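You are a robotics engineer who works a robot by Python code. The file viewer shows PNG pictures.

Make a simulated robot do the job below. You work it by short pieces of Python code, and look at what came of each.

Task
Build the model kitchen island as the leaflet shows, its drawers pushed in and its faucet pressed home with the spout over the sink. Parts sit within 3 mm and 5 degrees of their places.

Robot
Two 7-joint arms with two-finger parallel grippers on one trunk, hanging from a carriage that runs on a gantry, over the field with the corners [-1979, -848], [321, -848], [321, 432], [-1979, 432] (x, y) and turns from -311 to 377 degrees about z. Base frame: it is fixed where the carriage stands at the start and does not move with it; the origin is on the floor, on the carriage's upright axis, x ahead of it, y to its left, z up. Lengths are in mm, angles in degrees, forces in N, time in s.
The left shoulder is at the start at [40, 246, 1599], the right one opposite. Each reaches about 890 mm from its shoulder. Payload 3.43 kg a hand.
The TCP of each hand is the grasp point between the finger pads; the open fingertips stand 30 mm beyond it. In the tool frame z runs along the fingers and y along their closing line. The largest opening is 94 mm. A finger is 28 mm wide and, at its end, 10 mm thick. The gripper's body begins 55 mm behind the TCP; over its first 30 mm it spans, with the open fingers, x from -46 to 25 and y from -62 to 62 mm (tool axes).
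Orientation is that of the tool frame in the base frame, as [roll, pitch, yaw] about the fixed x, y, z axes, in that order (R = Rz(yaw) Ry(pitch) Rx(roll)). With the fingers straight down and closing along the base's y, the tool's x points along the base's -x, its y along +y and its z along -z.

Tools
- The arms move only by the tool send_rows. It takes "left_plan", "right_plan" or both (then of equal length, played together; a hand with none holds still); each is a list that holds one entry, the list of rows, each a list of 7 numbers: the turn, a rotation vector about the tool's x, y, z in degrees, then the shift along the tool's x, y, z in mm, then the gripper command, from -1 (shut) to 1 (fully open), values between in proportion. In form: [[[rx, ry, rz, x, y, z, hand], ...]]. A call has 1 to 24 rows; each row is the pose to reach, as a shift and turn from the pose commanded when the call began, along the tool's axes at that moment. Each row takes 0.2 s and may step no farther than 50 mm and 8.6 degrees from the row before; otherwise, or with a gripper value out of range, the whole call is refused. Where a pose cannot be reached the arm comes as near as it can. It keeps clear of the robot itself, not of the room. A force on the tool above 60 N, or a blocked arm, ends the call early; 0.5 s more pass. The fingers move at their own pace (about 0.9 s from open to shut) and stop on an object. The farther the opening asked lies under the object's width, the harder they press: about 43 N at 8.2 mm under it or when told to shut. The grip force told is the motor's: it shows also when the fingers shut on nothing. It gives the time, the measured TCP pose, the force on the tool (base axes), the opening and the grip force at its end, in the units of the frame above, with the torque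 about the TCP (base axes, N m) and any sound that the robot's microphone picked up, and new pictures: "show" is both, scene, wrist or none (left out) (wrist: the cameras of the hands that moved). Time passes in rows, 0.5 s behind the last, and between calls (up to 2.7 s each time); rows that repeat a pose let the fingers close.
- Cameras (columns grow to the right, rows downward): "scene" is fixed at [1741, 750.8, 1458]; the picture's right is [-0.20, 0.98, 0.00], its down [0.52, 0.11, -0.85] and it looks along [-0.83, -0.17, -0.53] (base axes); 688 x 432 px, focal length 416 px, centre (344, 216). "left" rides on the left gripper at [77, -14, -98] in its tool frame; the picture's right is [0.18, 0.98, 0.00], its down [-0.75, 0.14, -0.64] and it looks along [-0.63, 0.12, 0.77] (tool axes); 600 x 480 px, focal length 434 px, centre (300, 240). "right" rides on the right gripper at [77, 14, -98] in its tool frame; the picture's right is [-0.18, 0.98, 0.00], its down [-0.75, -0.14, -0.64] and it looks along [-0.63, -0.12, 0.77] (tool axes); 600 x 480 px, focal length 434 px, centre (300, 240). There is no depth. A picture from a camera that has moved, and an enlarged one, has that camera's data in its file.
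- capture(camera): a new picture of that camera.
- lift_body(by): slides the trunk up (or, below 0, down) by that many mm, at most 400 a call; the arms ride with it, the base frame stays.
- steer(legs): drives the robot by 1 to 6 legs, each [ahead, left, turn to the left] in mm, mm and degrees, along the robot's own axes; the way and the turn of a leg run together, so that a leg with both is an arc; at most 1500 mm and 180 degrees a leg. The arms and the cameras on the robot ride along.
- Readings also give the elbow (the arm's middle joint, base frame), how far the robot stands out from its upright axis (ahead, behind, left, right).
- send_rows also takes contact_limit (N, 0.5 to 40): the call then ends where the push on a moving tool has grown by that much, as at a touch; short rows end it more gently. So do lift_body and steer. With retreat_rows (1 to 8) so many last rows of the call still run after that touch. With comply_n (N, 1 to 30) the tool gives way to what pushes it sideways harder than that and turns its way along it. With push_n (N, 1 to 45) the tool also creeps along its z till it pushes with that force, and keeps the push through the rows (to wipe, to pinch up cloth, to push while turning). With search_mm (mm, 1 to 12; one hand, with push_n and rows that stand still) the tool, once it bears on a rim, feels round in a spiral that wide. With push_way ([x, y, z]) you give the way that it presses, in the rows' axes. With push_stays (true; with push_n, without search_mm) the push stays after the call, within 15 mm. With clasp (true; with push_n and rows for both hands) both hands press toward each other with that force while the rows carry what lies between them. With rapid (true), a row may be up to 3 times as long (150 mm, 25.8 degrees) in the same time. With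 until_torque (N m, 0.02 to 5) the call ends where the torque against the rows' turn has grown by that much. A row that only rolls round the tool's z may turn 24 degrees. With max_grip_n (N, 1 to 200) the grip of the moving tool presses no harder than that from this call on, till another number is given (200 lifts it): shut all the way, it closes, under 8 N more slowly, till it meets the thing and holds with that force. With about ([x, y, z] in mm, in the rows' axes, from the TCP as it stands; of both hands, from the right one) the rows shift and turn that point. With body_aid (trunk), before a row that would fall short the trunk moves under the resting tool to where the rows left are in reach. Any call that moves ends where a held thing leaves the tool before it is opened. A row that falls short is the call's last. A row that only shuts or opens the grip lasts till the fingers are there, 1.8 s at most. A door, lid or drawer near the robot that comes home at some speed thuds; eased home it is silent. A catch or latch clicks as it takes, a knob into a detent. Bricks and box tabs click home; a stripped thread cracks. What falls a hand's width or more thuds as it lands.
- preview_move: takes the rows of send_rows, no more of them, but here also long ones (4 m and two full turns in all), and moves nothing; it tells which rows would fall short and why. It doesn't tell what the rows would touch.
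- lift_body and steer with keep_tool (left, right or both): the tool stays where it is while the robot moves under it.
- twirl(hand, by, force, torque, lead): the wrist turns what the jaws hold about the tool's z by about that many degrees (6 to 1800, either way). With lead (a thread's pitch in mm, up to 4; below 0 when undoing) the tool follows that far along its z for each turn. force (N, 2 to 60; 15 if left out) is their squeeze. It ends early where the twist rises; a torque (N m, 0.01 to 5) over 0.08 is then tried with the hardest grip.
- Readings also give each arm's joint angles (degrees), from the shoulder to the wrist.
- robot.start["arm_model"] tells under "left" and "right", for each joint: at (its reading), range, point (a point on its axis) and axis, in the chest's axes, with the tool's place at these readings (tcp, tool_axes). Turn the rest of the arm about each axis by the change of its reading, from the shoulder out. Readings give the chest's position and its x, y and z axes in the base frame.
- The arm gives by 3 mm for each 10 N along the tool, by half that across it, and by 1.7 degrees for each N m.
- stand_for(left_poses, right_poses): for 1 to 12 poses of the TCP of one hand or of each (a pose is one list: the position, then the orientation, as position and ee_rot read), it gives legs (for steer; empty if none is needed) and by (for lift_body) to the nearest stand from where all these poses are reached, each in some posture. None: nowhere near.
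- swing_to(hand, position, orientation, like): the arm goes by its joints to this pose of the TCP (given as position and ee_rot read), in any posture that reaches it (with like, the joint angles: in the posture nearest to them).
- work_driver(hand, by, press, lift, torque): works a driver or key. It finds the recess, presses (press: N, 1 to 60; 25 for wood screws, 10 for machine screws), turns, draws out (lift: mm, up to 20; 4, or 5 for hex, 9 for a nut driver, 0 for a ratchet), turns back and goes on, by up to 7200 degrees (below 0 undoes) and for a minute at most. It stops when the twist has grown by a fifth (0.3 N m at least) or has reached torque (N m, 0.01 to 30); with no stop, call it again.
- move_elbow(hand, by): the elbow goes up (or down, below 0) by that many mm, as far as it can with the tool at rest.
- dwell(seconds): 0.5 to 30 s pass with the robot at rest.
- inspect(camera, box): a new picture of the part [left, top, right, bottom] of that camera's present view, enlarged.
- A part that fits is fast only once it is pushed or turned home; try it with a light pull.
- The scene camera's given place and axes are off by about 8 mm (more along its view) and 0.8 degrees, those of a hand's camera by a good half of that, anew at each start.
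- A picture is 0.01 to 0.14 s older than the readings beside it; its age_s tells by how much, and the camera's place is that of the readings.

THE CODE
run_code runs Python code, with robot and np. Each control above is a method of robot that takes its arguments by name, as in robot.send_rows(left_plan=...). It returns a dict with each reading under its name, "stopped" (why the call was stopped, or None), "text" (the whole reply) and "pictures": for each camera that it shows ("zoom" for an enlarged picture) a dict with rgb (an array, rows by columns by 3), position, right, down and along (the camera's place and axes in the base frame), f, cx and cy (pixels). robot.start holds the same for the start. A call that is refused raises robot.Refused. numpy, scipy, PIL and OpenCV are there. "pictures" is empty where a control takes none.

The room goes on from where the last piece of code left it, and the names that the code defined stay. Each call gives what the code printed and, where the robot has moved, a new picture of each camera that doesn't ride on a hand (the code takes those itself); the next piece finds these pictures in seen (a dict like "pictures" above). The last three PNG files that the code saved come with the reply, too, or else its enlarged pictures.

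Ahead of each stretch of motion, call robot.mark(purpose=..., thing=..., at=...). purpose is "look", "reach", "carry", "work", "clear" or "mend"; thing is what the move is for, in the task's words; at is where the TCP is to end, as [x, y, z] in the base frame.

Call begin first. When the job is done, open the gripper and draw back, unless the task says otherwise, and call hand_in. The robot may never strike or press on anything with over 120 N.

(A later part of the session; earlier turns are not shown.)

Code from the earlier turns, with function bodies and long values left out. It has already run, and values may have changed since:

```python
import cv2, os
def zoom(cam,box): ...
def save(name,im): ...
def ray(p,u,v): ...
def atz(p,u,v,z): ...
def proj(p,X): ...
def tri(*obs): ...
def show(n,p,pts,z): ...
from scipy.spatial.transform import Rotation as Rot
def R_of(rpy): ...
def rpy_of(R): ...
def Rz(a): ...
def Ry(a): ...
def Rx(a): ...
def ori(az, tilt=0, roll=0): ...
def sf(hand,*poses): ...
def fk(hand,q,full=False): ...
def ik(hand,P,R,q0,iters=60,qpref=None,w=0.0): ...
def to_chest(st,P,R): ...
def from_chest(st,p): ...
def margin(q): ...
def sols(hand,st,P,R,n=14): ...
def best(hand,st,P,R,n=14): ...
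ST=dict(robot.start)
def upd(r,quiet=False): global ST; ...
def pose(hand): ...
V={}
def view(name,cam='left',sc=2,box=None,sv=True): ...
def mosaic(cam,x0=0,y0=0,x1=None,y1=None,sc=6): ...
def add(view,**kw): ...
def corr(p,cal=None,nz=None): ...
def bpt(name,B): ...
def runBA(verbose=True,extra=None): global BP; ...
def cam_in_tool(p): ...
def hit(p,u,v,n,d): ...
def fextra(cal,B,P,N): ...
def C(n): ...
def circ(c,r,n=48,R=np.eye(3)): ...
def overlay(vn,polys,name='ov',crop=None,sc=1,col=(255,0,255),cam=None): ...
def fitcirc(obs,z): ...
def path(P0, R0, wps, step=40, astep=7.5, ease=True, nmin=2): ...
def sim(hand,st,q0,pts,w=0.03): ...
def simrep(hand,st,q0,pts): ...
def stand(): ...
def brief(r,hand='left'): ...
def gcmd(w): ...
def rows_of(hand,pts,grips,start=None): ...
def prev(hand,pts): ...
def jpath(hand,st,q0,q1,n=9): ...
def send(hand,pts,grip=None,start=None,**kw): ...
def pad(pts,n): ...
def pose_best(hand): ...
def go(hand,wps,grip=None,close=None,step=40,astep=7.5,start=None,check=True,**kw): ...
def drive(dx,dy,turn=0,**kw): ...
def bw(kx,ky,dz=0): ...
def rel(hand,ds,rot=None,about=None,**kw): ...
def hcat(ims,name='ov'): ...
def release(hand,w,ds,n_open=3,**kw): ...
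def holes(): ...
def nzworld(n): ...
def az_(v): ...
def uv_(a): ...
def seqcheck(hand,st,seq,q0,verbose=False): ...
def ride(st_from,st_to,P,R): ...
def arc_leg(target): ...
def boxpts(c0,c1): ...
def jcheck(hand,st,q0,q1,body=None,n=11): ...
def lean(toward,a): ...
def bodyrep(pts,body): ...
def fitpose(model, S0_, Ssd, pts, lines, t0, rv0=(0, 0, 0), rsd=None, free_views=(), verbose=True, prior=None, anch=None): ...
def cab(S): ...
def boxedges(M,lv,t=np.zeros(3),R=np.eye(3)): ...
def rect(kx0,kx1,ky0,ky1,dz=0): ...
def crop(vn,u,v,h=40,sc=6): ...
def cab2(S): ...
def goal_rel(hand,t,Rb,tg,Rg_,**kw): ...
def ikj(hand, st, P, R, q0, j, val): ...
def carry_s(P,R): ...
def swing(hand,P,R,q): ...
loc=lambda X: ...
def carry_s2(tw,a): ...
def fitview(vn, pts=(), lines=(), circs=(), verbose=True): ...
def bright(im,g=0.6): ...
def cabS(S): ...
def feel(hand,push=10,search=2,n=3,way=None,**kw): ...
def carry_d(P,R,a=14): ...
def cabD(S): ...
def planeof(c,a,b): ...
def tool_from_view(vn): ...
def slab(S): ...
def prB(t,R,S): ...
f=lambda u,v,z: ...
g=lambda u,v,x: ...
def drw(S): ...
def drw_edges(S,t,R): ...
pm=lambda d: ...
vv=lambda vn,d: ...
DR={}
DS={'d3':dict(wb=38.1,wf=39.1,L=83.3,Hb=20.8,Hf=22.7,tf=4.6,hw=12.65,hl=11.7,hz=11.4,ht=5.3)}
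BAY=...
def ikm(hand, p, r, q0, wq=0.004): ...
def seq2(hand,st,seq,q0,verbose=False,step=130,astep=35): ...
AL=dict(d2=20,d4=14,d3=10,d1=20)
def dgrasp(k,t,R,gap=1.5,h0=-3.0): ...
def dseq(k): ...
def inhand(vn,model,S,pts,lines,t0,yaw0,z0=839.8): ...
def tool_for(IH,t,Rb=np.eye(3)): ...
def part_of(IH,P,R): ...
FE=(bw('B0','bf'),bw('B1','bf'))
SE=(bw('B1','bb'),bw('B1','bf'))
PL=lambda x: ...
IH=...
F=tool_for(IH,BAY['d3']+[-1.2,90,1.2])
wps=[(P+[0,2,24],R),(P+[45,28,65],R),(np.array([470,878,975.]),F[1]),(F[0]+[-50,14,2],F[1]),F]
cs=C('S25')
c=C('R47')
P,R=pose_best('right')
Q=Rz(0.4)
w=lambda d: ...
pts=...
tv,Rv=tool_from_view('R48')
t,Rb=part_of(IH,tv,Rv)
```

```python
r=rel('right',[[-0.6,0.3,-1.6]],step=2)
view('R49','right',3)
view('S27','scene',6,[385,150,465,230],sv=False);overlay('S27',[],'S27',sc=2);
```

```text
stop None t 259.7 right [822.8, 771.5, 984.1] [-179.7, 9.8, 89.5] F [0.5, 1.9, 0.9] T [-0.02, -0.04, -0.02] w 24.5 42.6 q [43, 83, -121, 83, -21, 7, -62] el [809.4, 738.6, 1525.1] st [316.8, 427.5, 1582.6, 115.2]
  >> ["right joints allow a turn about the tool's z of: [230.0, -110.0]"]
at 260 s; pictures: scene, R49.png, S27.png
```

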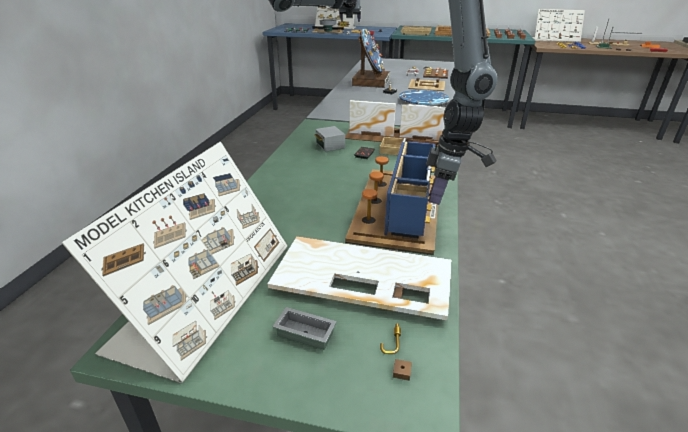

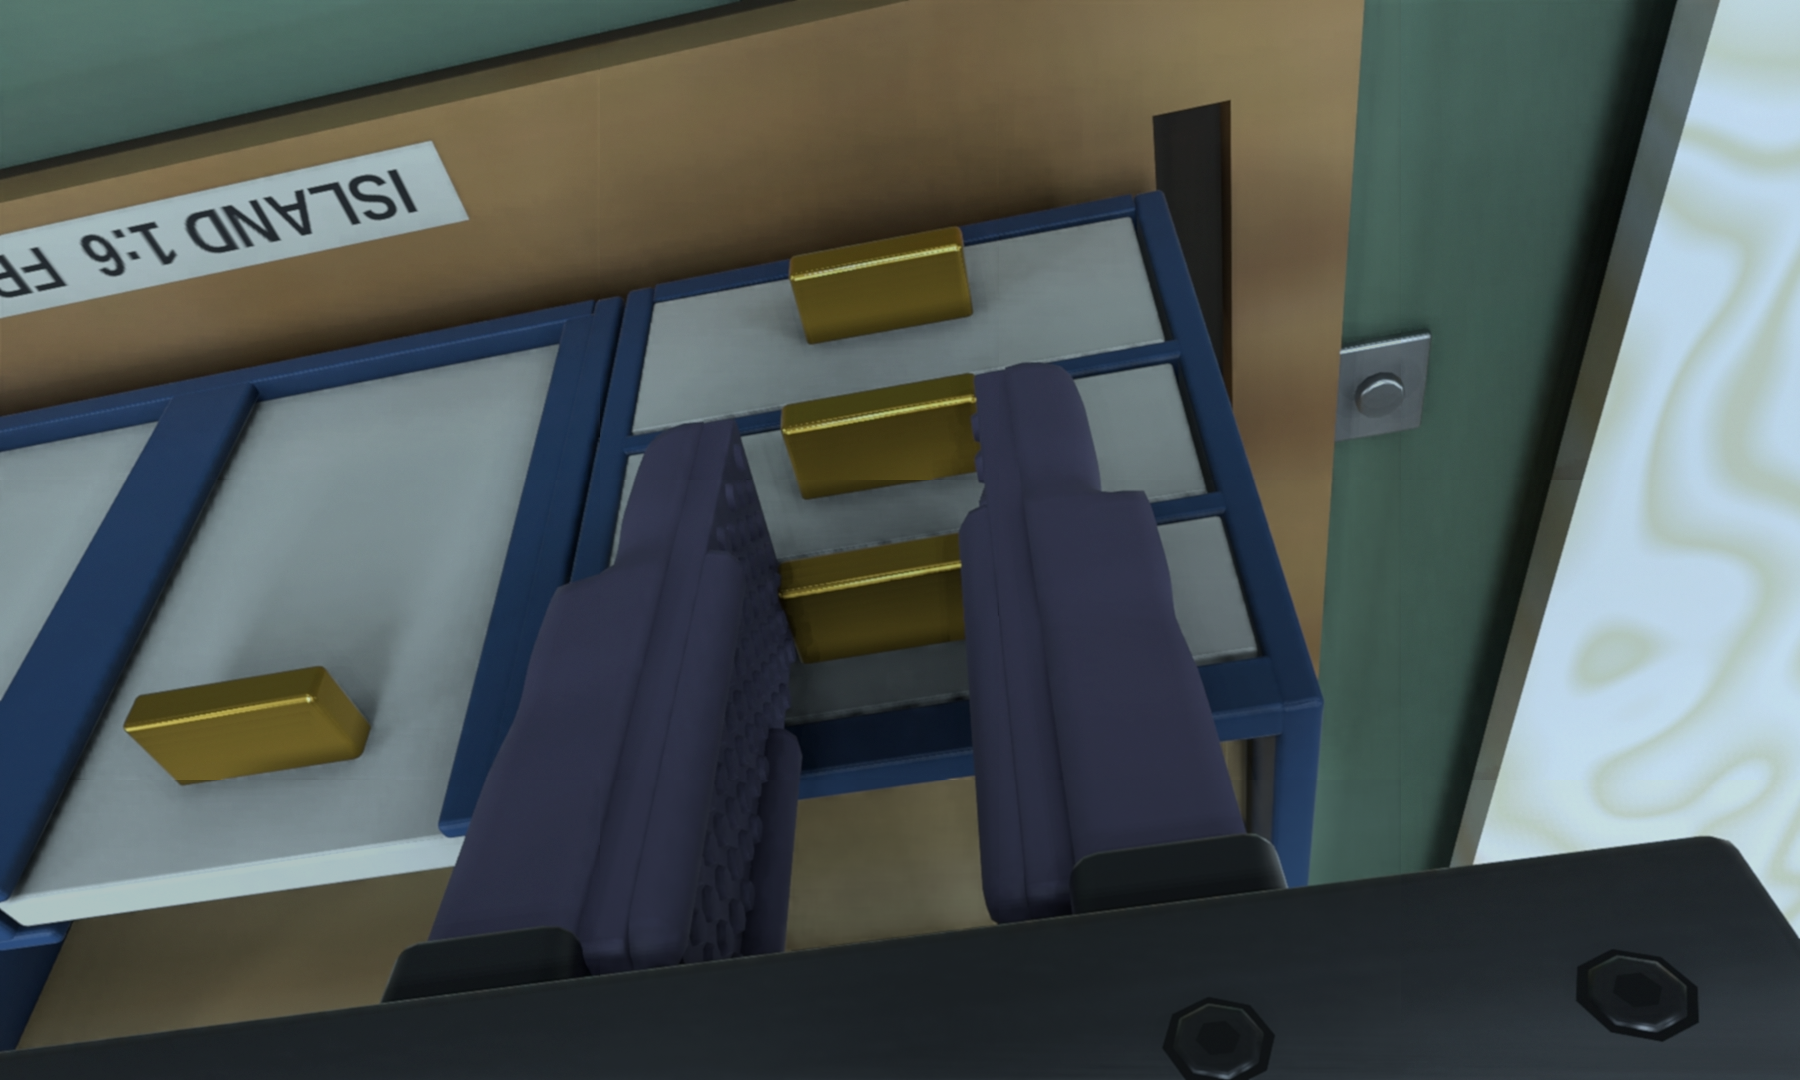

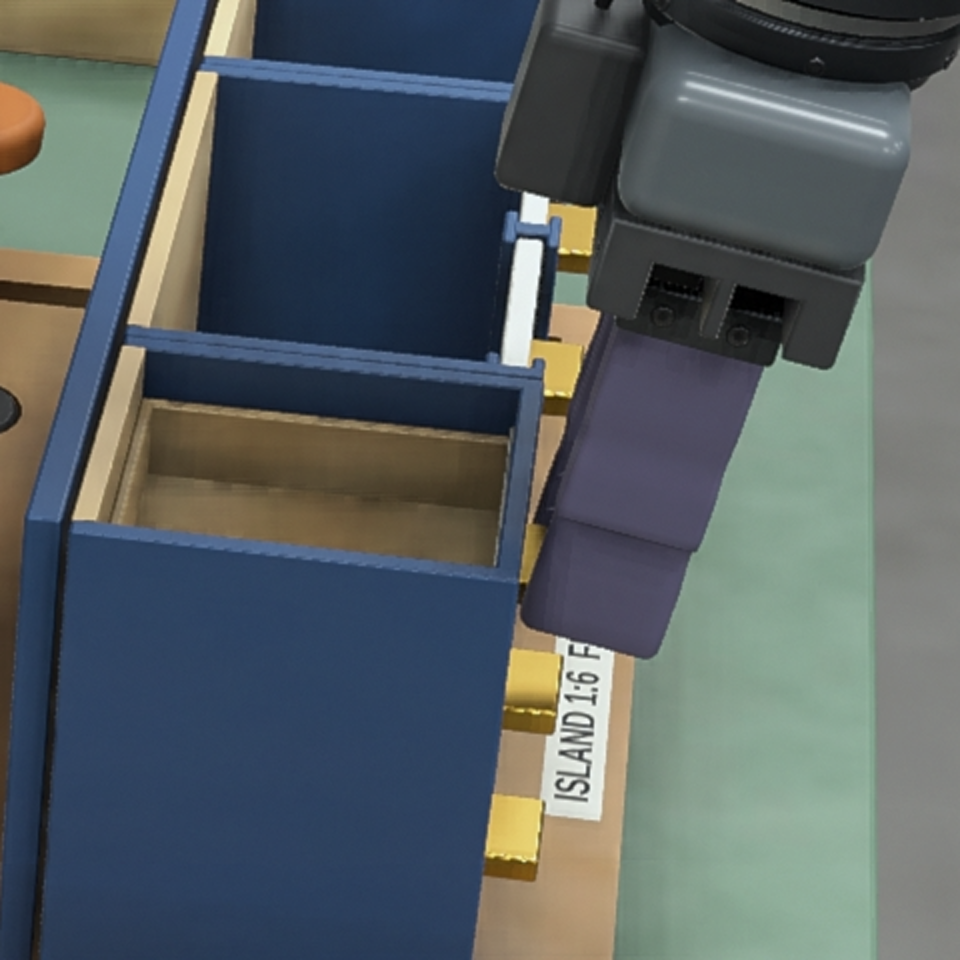

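```python
s=view('S28','scene',6,[308,120,352,156],sv=False)
a=cv2.resize(s['rgb'],None,fx=4,fy=4,interpolation=cv2.INTER_CUBIC)
save('a.png',a)
save('b.png',cv2.resize(V['LA']['rgb'][0:560,600:1400],None,fx=2,fy=2,interpolation=cv2.INTER_CUBIC))
```

```text
at 260 s; pictures: a.png, b.png
```

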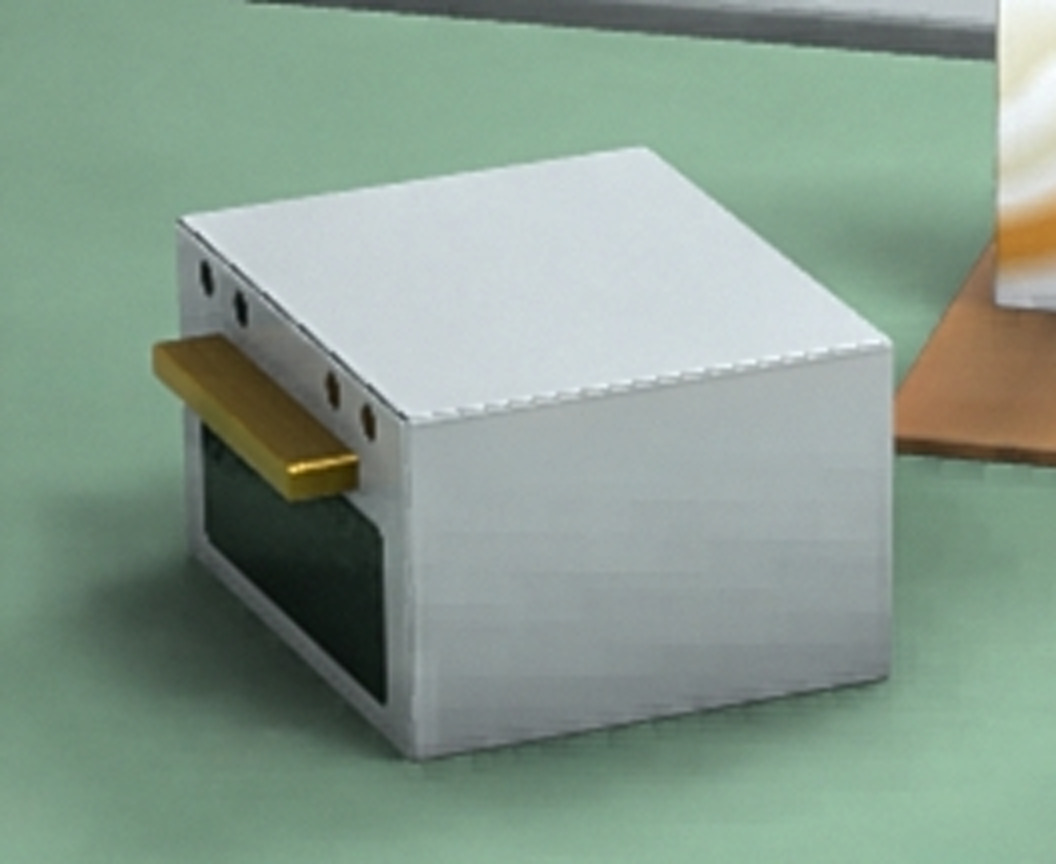

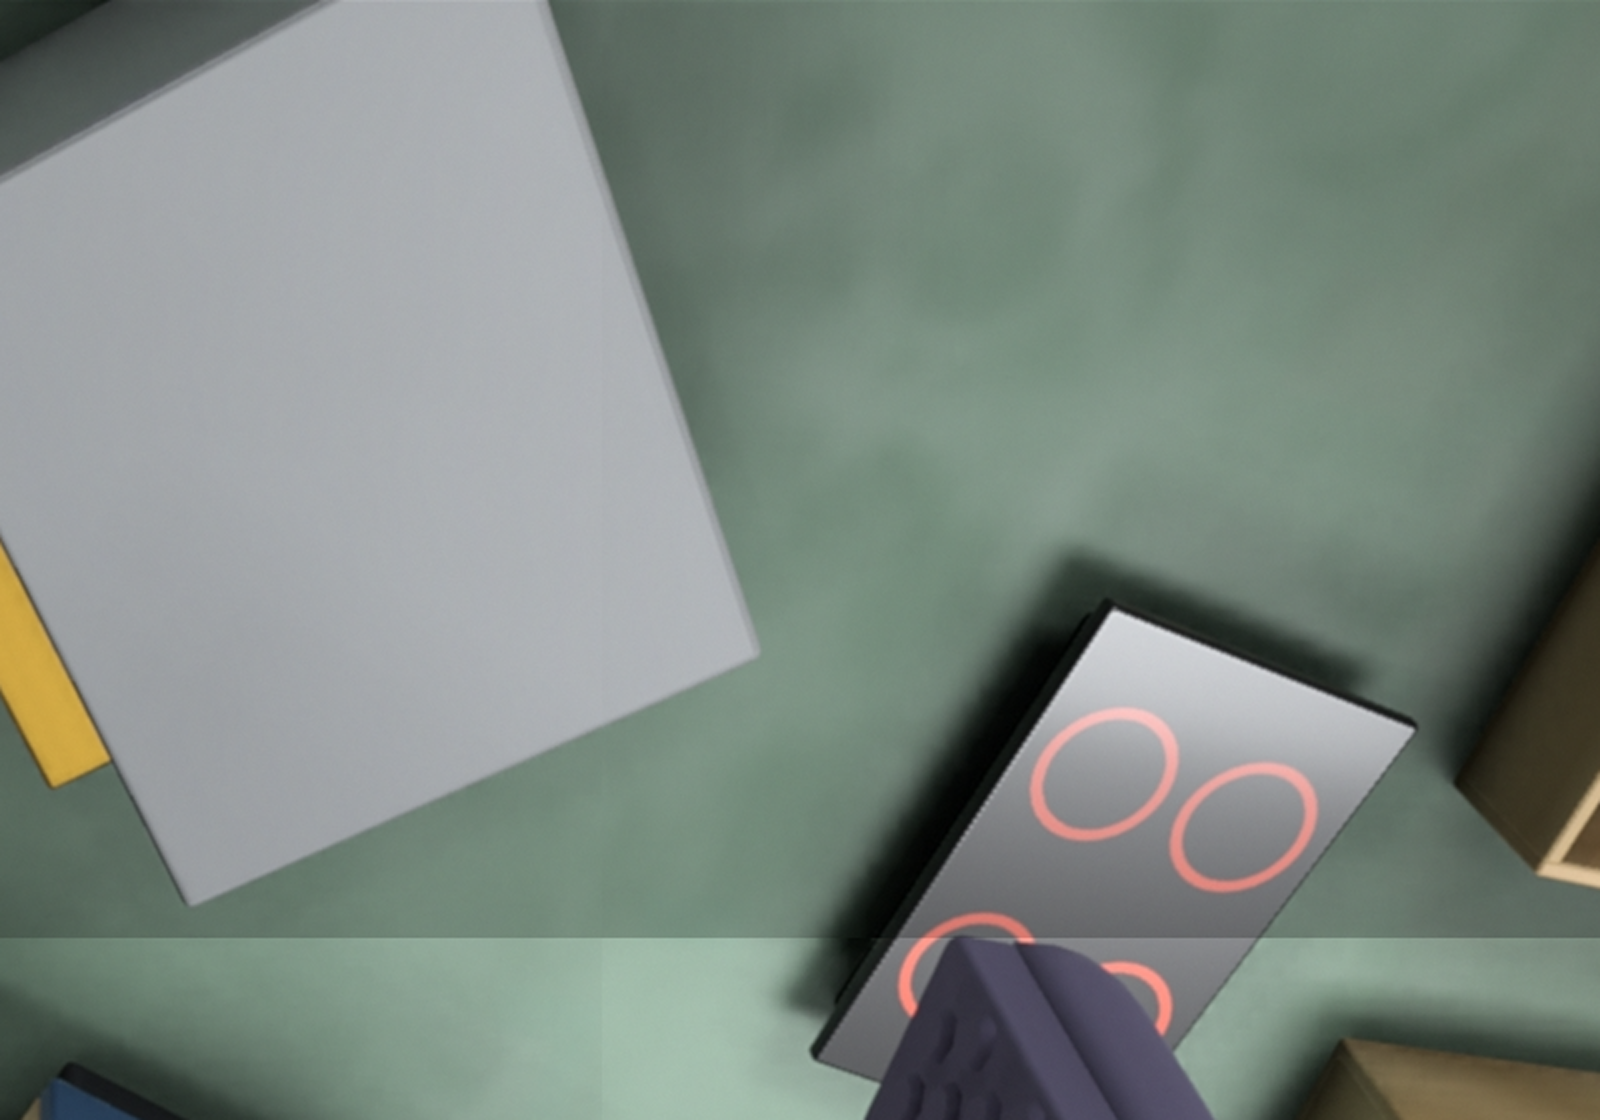

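```python
def ovm(S): return drw(dict(S,wb=S['wf'],Hb=S['Hf']))
ob=[('S28',k,u/4,v/4) for k,(u,v) in dict(FTp=(177,218),RTp=(646,146),RTm=(892,343),FTm=(410,420),FBm=(416,762),RBm=(888,678),FBp=(192,556),HTp=(152,344),GTp=(219,334),HTm=(289,465),GTm=(357,455),HBm=(291,503),GBm=(357,490)).items()]+[('LA',k,600+u/2,v/2) for k,(u,v) in dict(RTm=(761,655),FTm=(189,907),HTm=(53,789)).items()]
ln=[('LA','RTp','RTm',600+546/2,0),('LA','FTp','RTp',600,183/2),('LA','FTp','RTp',600+345/2,0)]
S0o=dict(wf=49,L=83.3,Hf=57,tf=4.6,hw=35,hl=11.7,hz=42,ht=5.3)
DR['ov']=fitpose(ovm,S0o,dict(wf=5,L=5,Hf=5,hw=10,hl=2,hz=10,ht=1),ob,ln,np.array([260,335,839.8]),(0,0,200),rsd=(.1,.1,20),prior=lambda t,R,S:[(t[2]-839.8)/.6])
DS['ov']=dict(DR['ov'][2]);DS['ov'].update(wb=DS['ov']['wf'],Hb=DS['ov']['Hf'])
```

```text
rms 0.9 []
t [299.46 321.92 839.96] +- [0.31 0.25 0.41] rv [  0.     0.   217.58] +- [0.1 0.1 0.2] {'wf': 48.44, 'L': 83.45, 'Hf': 57.63, 'hw': 29.25, 'hl': 11.82, 'hz': 41.89, 'ht': 5.69} {}
at 260 s; pictures: none, as the robot has not moved
```

```python
AL['ov']=5;BAY['ov']=np.array([570.7,750.3,912.5]);BAY['d1']=np.array([570.7,750.3,875.6])
G=dgrasp('ov',*DR['ov'][:2],gap=0.4,h0=-14);Hh=G[0]+DR['ov'][1]@np.array([0,12,62.]);print(G[0],Hh)
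P,R=pose_best('right')
W=[(np.array([700,800,1050.]),ori(245,8)),(np.array([480,600,1060.]),ori(185,5)),(np.array([345,360,1000.]),ori(138,5)),(Hh,G[1])]
Fo=dgrasp('ov',BAY['ov'],np.eye(3),gap=.4,h0=-14)
print(seq2('right',stand(),[(P,R)]+W+[G,(G[0]+[0,0,60],G[1]),(np.array([380,600,985.]),ori(190,5)),(np.array([450,860,975.]),ori(255,5)),(Fo[0]+[0,95,0],Fo[1]),Fo],ST['right_joint angles'],True))
pts=path(P+[0,20,20],R,W,astep=7.65);simrep('right',stand(),ST['right_joint angles'],pts);prev('right',pts[:24])
```

```text
[309.82951502 308.45668277 896.91501661] [317.14953619 298.94851736 958.91511404]
    [ 700.  800. 1050.] [  45   90 -104  105  -36   -6  -31] 39 0.0 [ 823.  726. 1556.]
    [ 480.  600. 1060.] [  26   67 -106  133  -17  -59   42] 11 0.0 [ 766.  753. 1433.]
    [ 345.  360. 1000.] [  11   11 -133  101   49  -85   60] 14 0.0 [ 543.  628. 1248.]
    [317. 299. 959.] [  -6    5 -122   81   54  -75   57] 25 0.0 [ 544.  524. 1246.]
    [310. 308. 897.] [ -10    4 -110   69   38  -64   64] 27 0.0 [ 548.  504. 1249.]
    [310. 308. 957.] [  -6    5 -119   81   53  -75   55] 28 0.0 [ 546.  525. 1246.]
    [380. 600. 985.] [  0  44 -70 114 -31 -63  30] 30 0.0 [ 713.  668. 1319.]
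    [450. 860. 975.] [ 33  51 -75  89 -57 -26 -26] 27 0.0 [ 687.  795. 1389.]
    [571. 862. 969.] [ 29  64 -78  89 -48 -19 -51] 36 0.0 [ 747.  775. 1433.]
    [571. 767. 969.] [ 22  68 -82 103 -39 -27 -47] 41 0.0 [ 772.  753. 1442.]
(0.0, 11, 1246, [22, 68, -82, 103, -39, -27, -47])
  n 22 maxerr 0.3 minmargin 11 minelbow 1242 [   3    4 -127   85   30  -80   85] [ 523.  566. 1242.]
  preview: every row is in reach
at 260 s; pictures: scene
```

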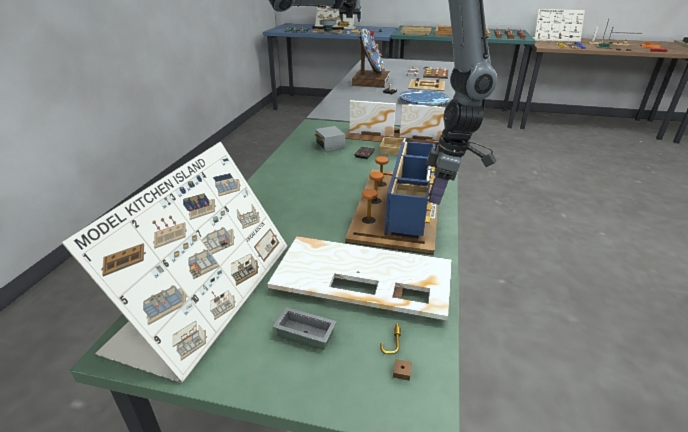

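```python
robot.mark(purpose='clear',thing='drawer',at=[812,795,1020])
r=release('right',44,[[0,12,8],([-12,22,42],ori(266,9))])
view('R50','right',3)
robot.mark(purpose='reach',thing='oven',at=G[0].round(1).tolist())
W=[(np.array([690,745,1042.]),ori(240,8)),(np.array([480,575,1036.]),ori(185,5)),(np.array([350,355,995.]),ori(140,5)),(Hh,G[1])]
r=go('right',W,astep=7.65,grip=[gcmd(44),gcmd(80),gcmd(80)])
view('R51','right',3)
overlay('R51',drw_edges(DS['ov'],*DR['ov'][:2]),'R51');
```

```text
stop None t 261.3 right [810.7, 792.2, 1026.9] [-179.9, 9.0, 86.2] F [0.1, 0.0, -0.4] T [0.04, 0.02, -0.04] w 43.8 0.0 q [48, 90, -116, 90, -30, 4, -61] el [825.8, 721.4, 1552.6] st [316.7, 427.4, 1582.6, 115.2]
  >> ["right joints allow a turn about the tool's z of: [230.0, -110.0]"]
stop None t 266.0 right [315.0, 299.3, 958.8] [180.0, 5.1, -52.9] F [0.7, -0.9, -0.6] T [0.01, -0.01, -0.01] w 79.9 0.0 q [0, 4, -125, 83, 42, -79, 72] el [532.4, 549.9, 1240.8] st [316.2, 427.3, 1581.0, 115.2]
  >> ["right joints allow a turn about the tool's z of: [180.0, -190.0]"]
at 266 s; pictures: scene, R50.png, R51.png
```

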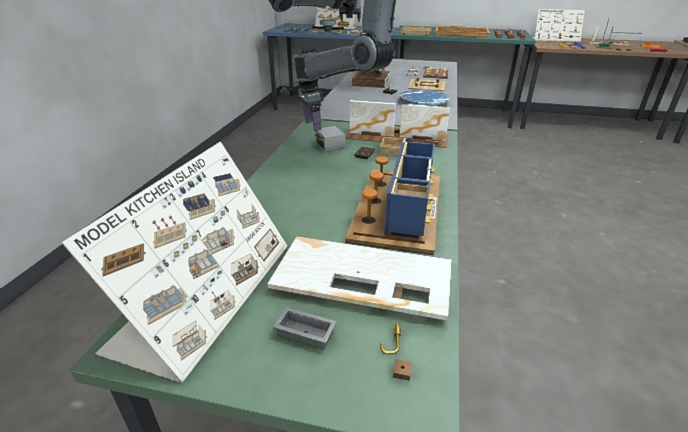

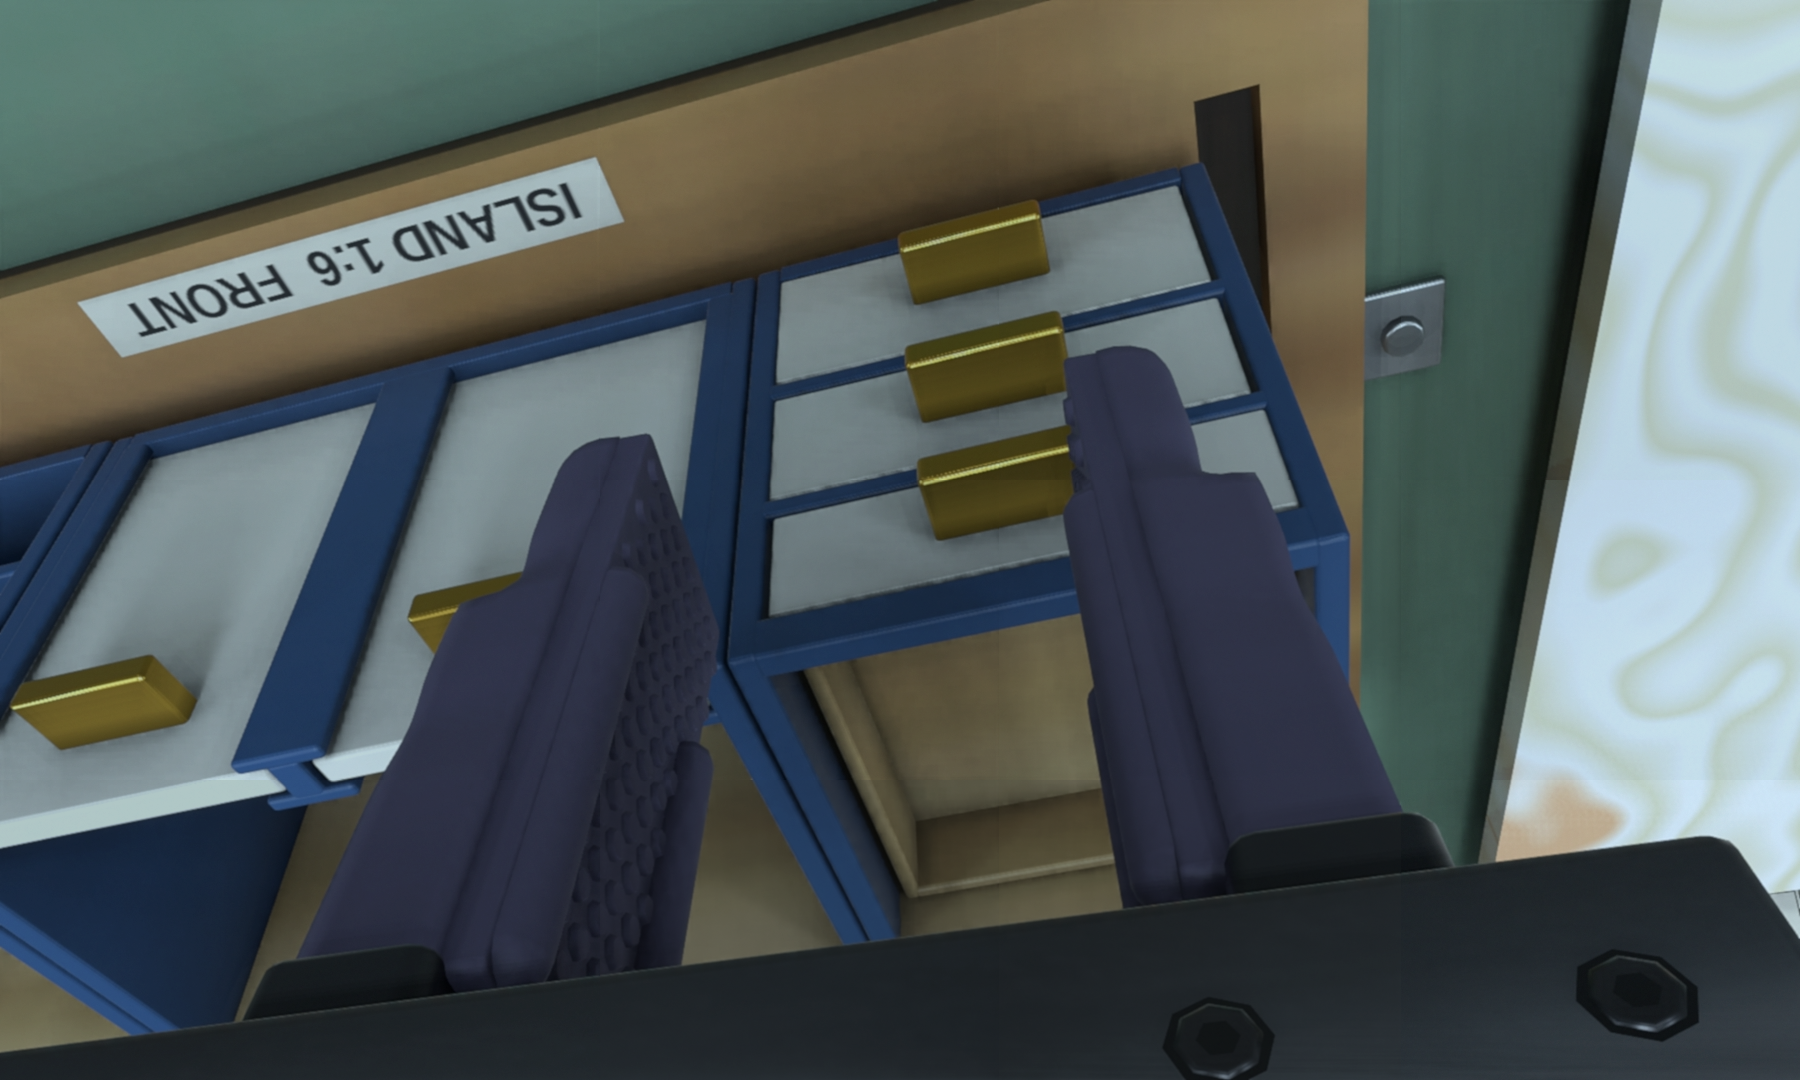

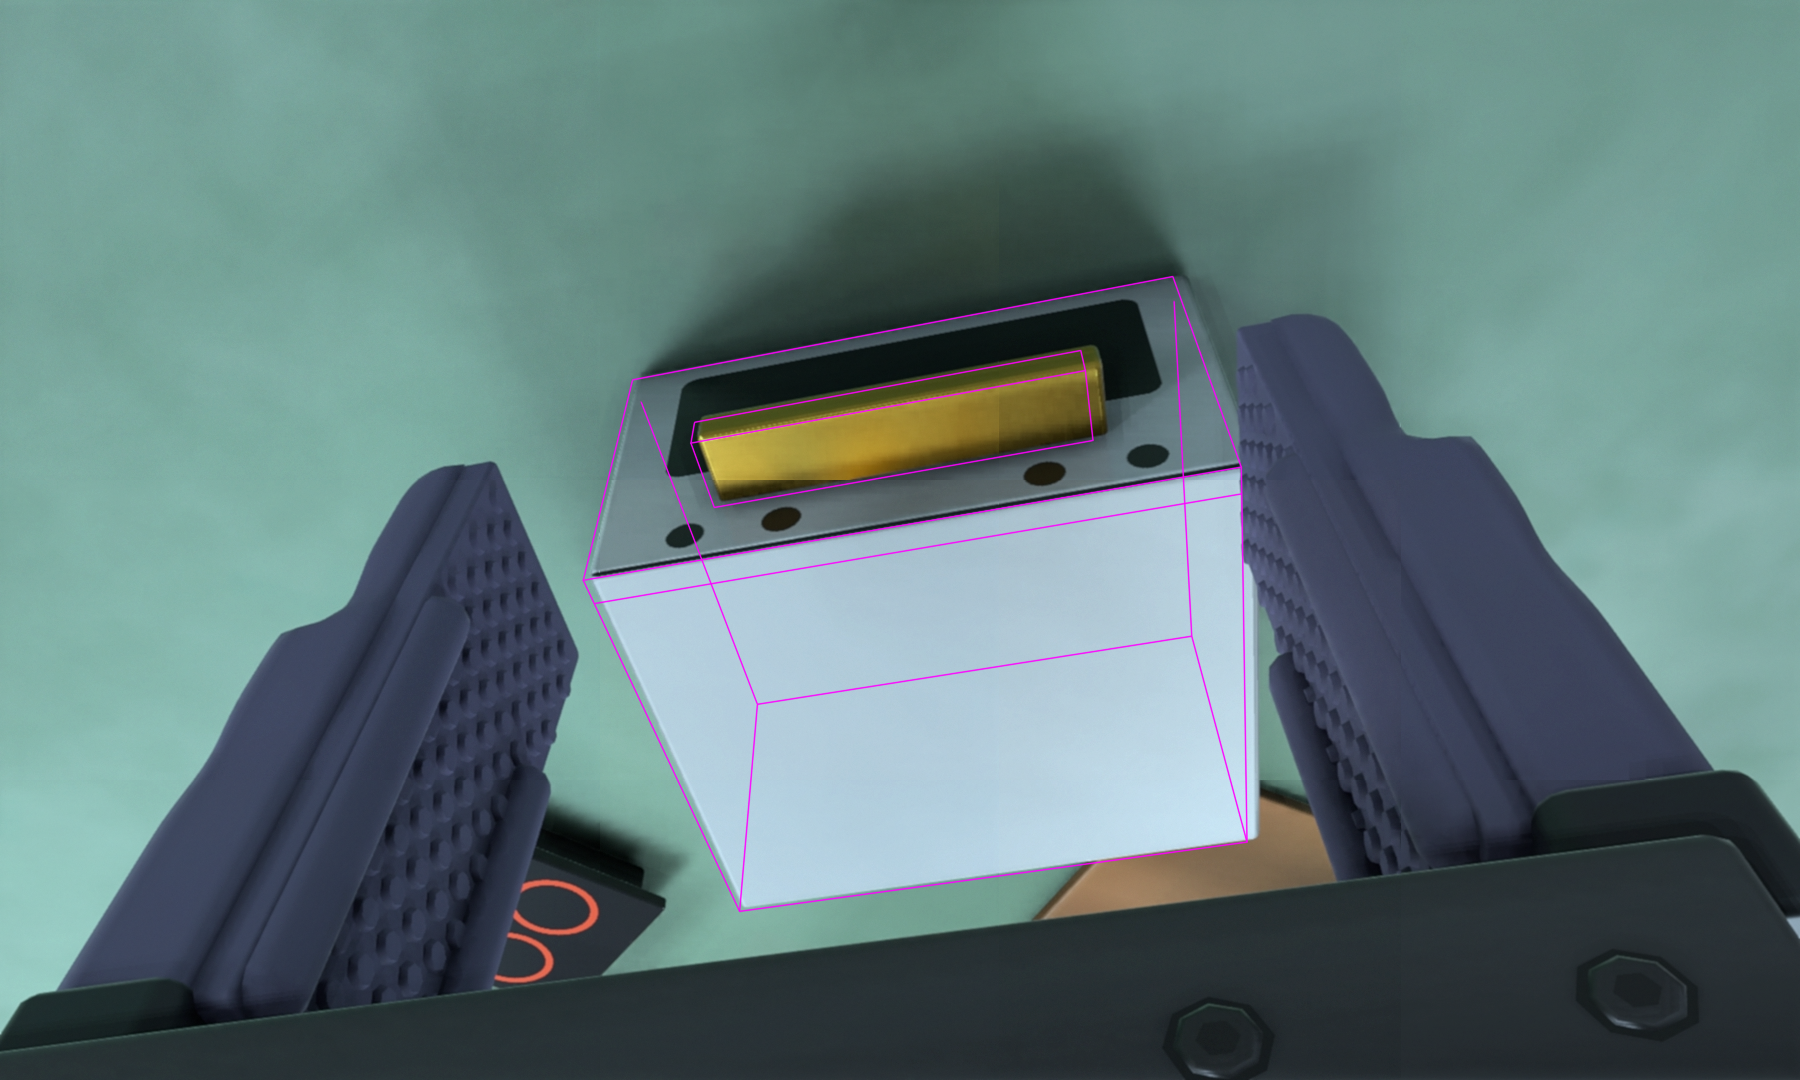

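```python
ob2=vv('R51',dict(FBp=(1186,275),FBm=(636,379),FTm=(589,577),RTm=(742,909),RTp=(1258,838),GTm=(721,501),GTp=(1108,434),HBp=(1099,344),HBm=(700,416)))
ln2=[('R51','FTp','FTm',1238,466),('R51','FTp','RTp',1257,590)]
DR['ov']=fitpose(ovm,S0o,dict(wf=5,L=5,Hf=5,hw=10,hl=2,hz=10,ht=1),ob+ob2,ln+ln2,DR['ov'][0],(0,0,217),rsd=(.1,.1,20),free_views=['R51','LA'],prior=lambda t,R,S:[(t[2]-839.8)/.6])
DS['ov']=dict(DR['ov'][2]);DS['ov'].update(wb=DS['ov']['wf'],Hb=DS['ov']['Hf'])
tv,Rv=tool_from_view('R51');P,R=pose_best('right');print(tv,P)
G=dgrasp('ov',*DR['ov'][:2],gap=0.2,h0=-14);o_=DR['ov'][1][:,1]
s=(tv,Rot.from_matrix([Rv,R]).mean().as_matrix())
r=go('right',[(G[0]+o_*7+[0,0,28],G[1]),(G[0]+o_*3+[0,0,5],G[1]),G],start=s,step=22,close=-1)
view('R52','right',3);print(G[0],pose_best('right')[0],tool_from_view('R52')[0])
view('S29','scene',6,[300,105,352,156],sv=False);overlay('S29',[],'S29',sc=3);
```

```text
rms 0.8 []
t [298.75 321.27 840.33] +- [0.49 0.27 0.37] rv [-3.0000e-02 -2.0000e-02  2.1735e+02] +- [0.1 0.1 0.1] {'wf': 48.89, 'L': 83.01, 'Hf': 56.99, 'hw': 29.88, 'hl': 12.13, 'hz': 40.99, 'ht': 5.15} {'R51': [-0.65, 0.09, 0.7, 0.01, -0.0, 0.02], 'LA': [-0.51, -0.29, -0.56, 0.02, -0.02, -0.01]}
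[315.39687152 299.65389536 958.122067  ] [315.03322544 299.08716602 958.68779286]
stop None t 268.5 right [309.4, 308.0, 898.7] [180.0, 5.0, -52.8] F [-0.1, -0.2, -0.2] T [-0.03, -0.05, 0.02] w 59.5 42.7 q [-6, 4, -114, 70, 33, -67, 72] el [538.2, 520.6, 1246.7] st [316.2, 427.3, 1581.0, 115.2]
  >> ["right joints allow a turn about the tool's z of: [160.0, -140.0]"]
[308.92600296 307.90305312 896.38641807] [308.9687622  308.14630161 898.38769723] [308.5375244  308.29260321 898.07539446]
at 269 s; pictures: scene, R52.png, S29.png
```

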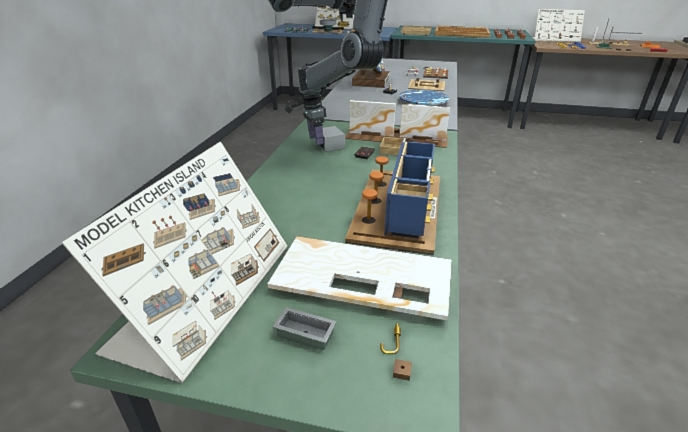

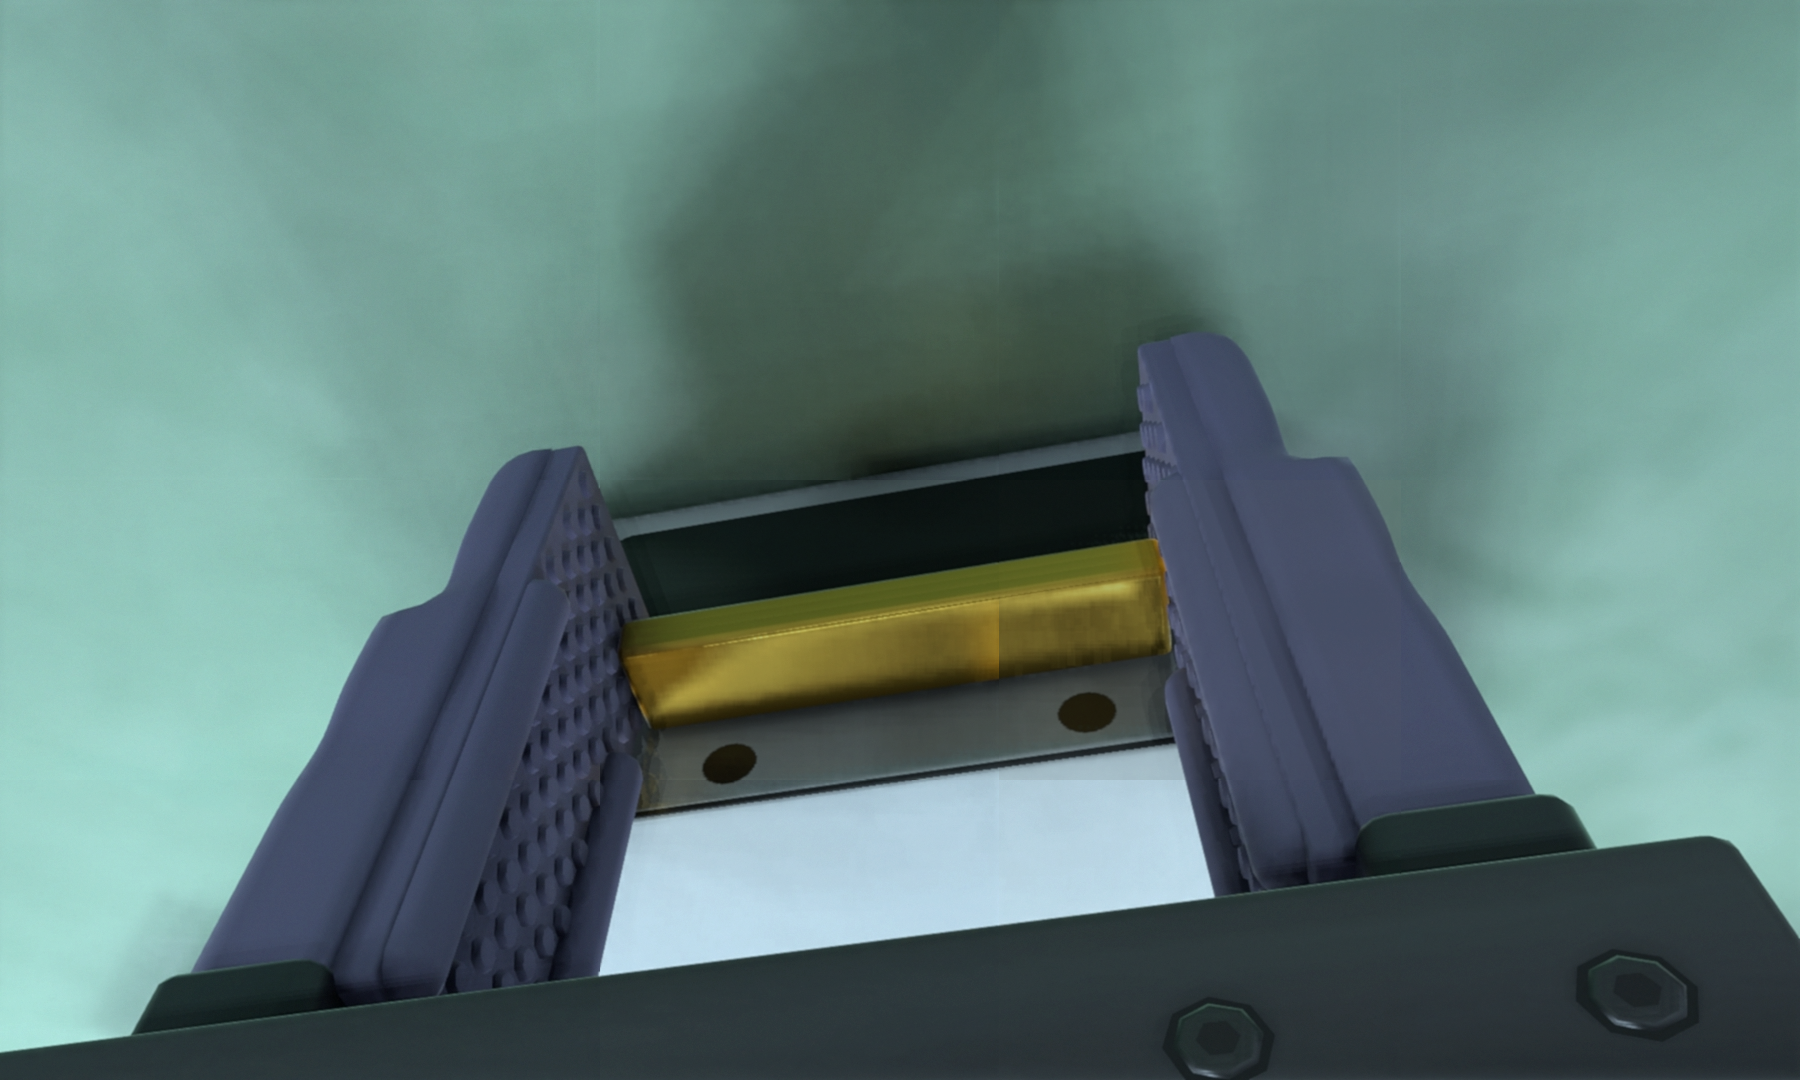

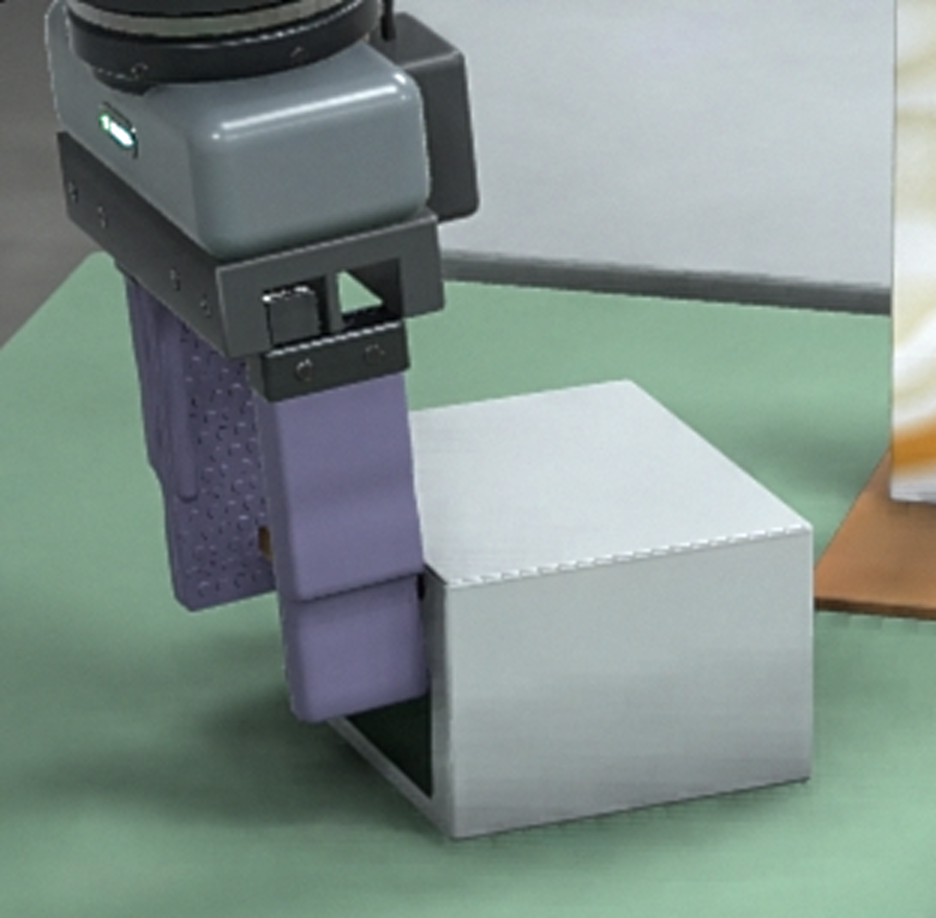

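```python
OVP=[('GTm',653,730),('GTp',1171,650),('HBm',623,622),('HBp',1159,537)];OVL=[('FTp','FTm',637,817),('FTp','FTm',1174,740),('FBp','FBm',612,519),('FBp','FBm',1139,430)]
IH=inhand('R52',ovm,DS['ov'],OVP,OVL,DR['ov'][0],217.3,z0=840.2)
print(IH[0].round(2),Rot.from_matrix(ori(270,5)@IH[1]).as_rotvec(degrees=True).round(2))
P,R=pose_best('right')
robot.mark(purpose='carry',thing='oven',at=[570.7,767,971])
r=go('right',[(P+[0,2,20],R),(P+[4,12,48],Rz(4)@R)],step=22)
view('R53','right',3);view('S30','scene',6,[300,95,352,156],sv=False)
P,R=pose_best('right');t,Rb=part_of(IH,P,R);overlay('S30',drw_edges(DS['ov'],t,Rb),'S30',sc=3);
```

```text
rms 0.8 []
t [298.38 321.44 840.04] +- [0.14 0.2  0.24] rv [-8.0000e-02  1.6000e-01  2.1718e+02] +- [0.25 0.24 0.17] {} {}
[-1.154e+01 -4.000e-02  5.926e+01] [ 0.04  0.18 -0.1 ]
stop None t 270.2 right [313.3, 318.8, 946.5] [-180.0, 4.9, -48.7] F [-0.3, 0.0, -1.6] T [-0.04, -0.1, 0.0] w 59.5 43.5 q [0, 7, -121, 84, 39, -76, 67] el [540.7, 555.7, 1237.3] st [316.1, 427.3, 1581.0, 115.2]
  >> ["right joints allow a turn about the tool's z of: [180.0, -180.0]"]
at 270 s; pictures: scene, R53.png, S30.png
```

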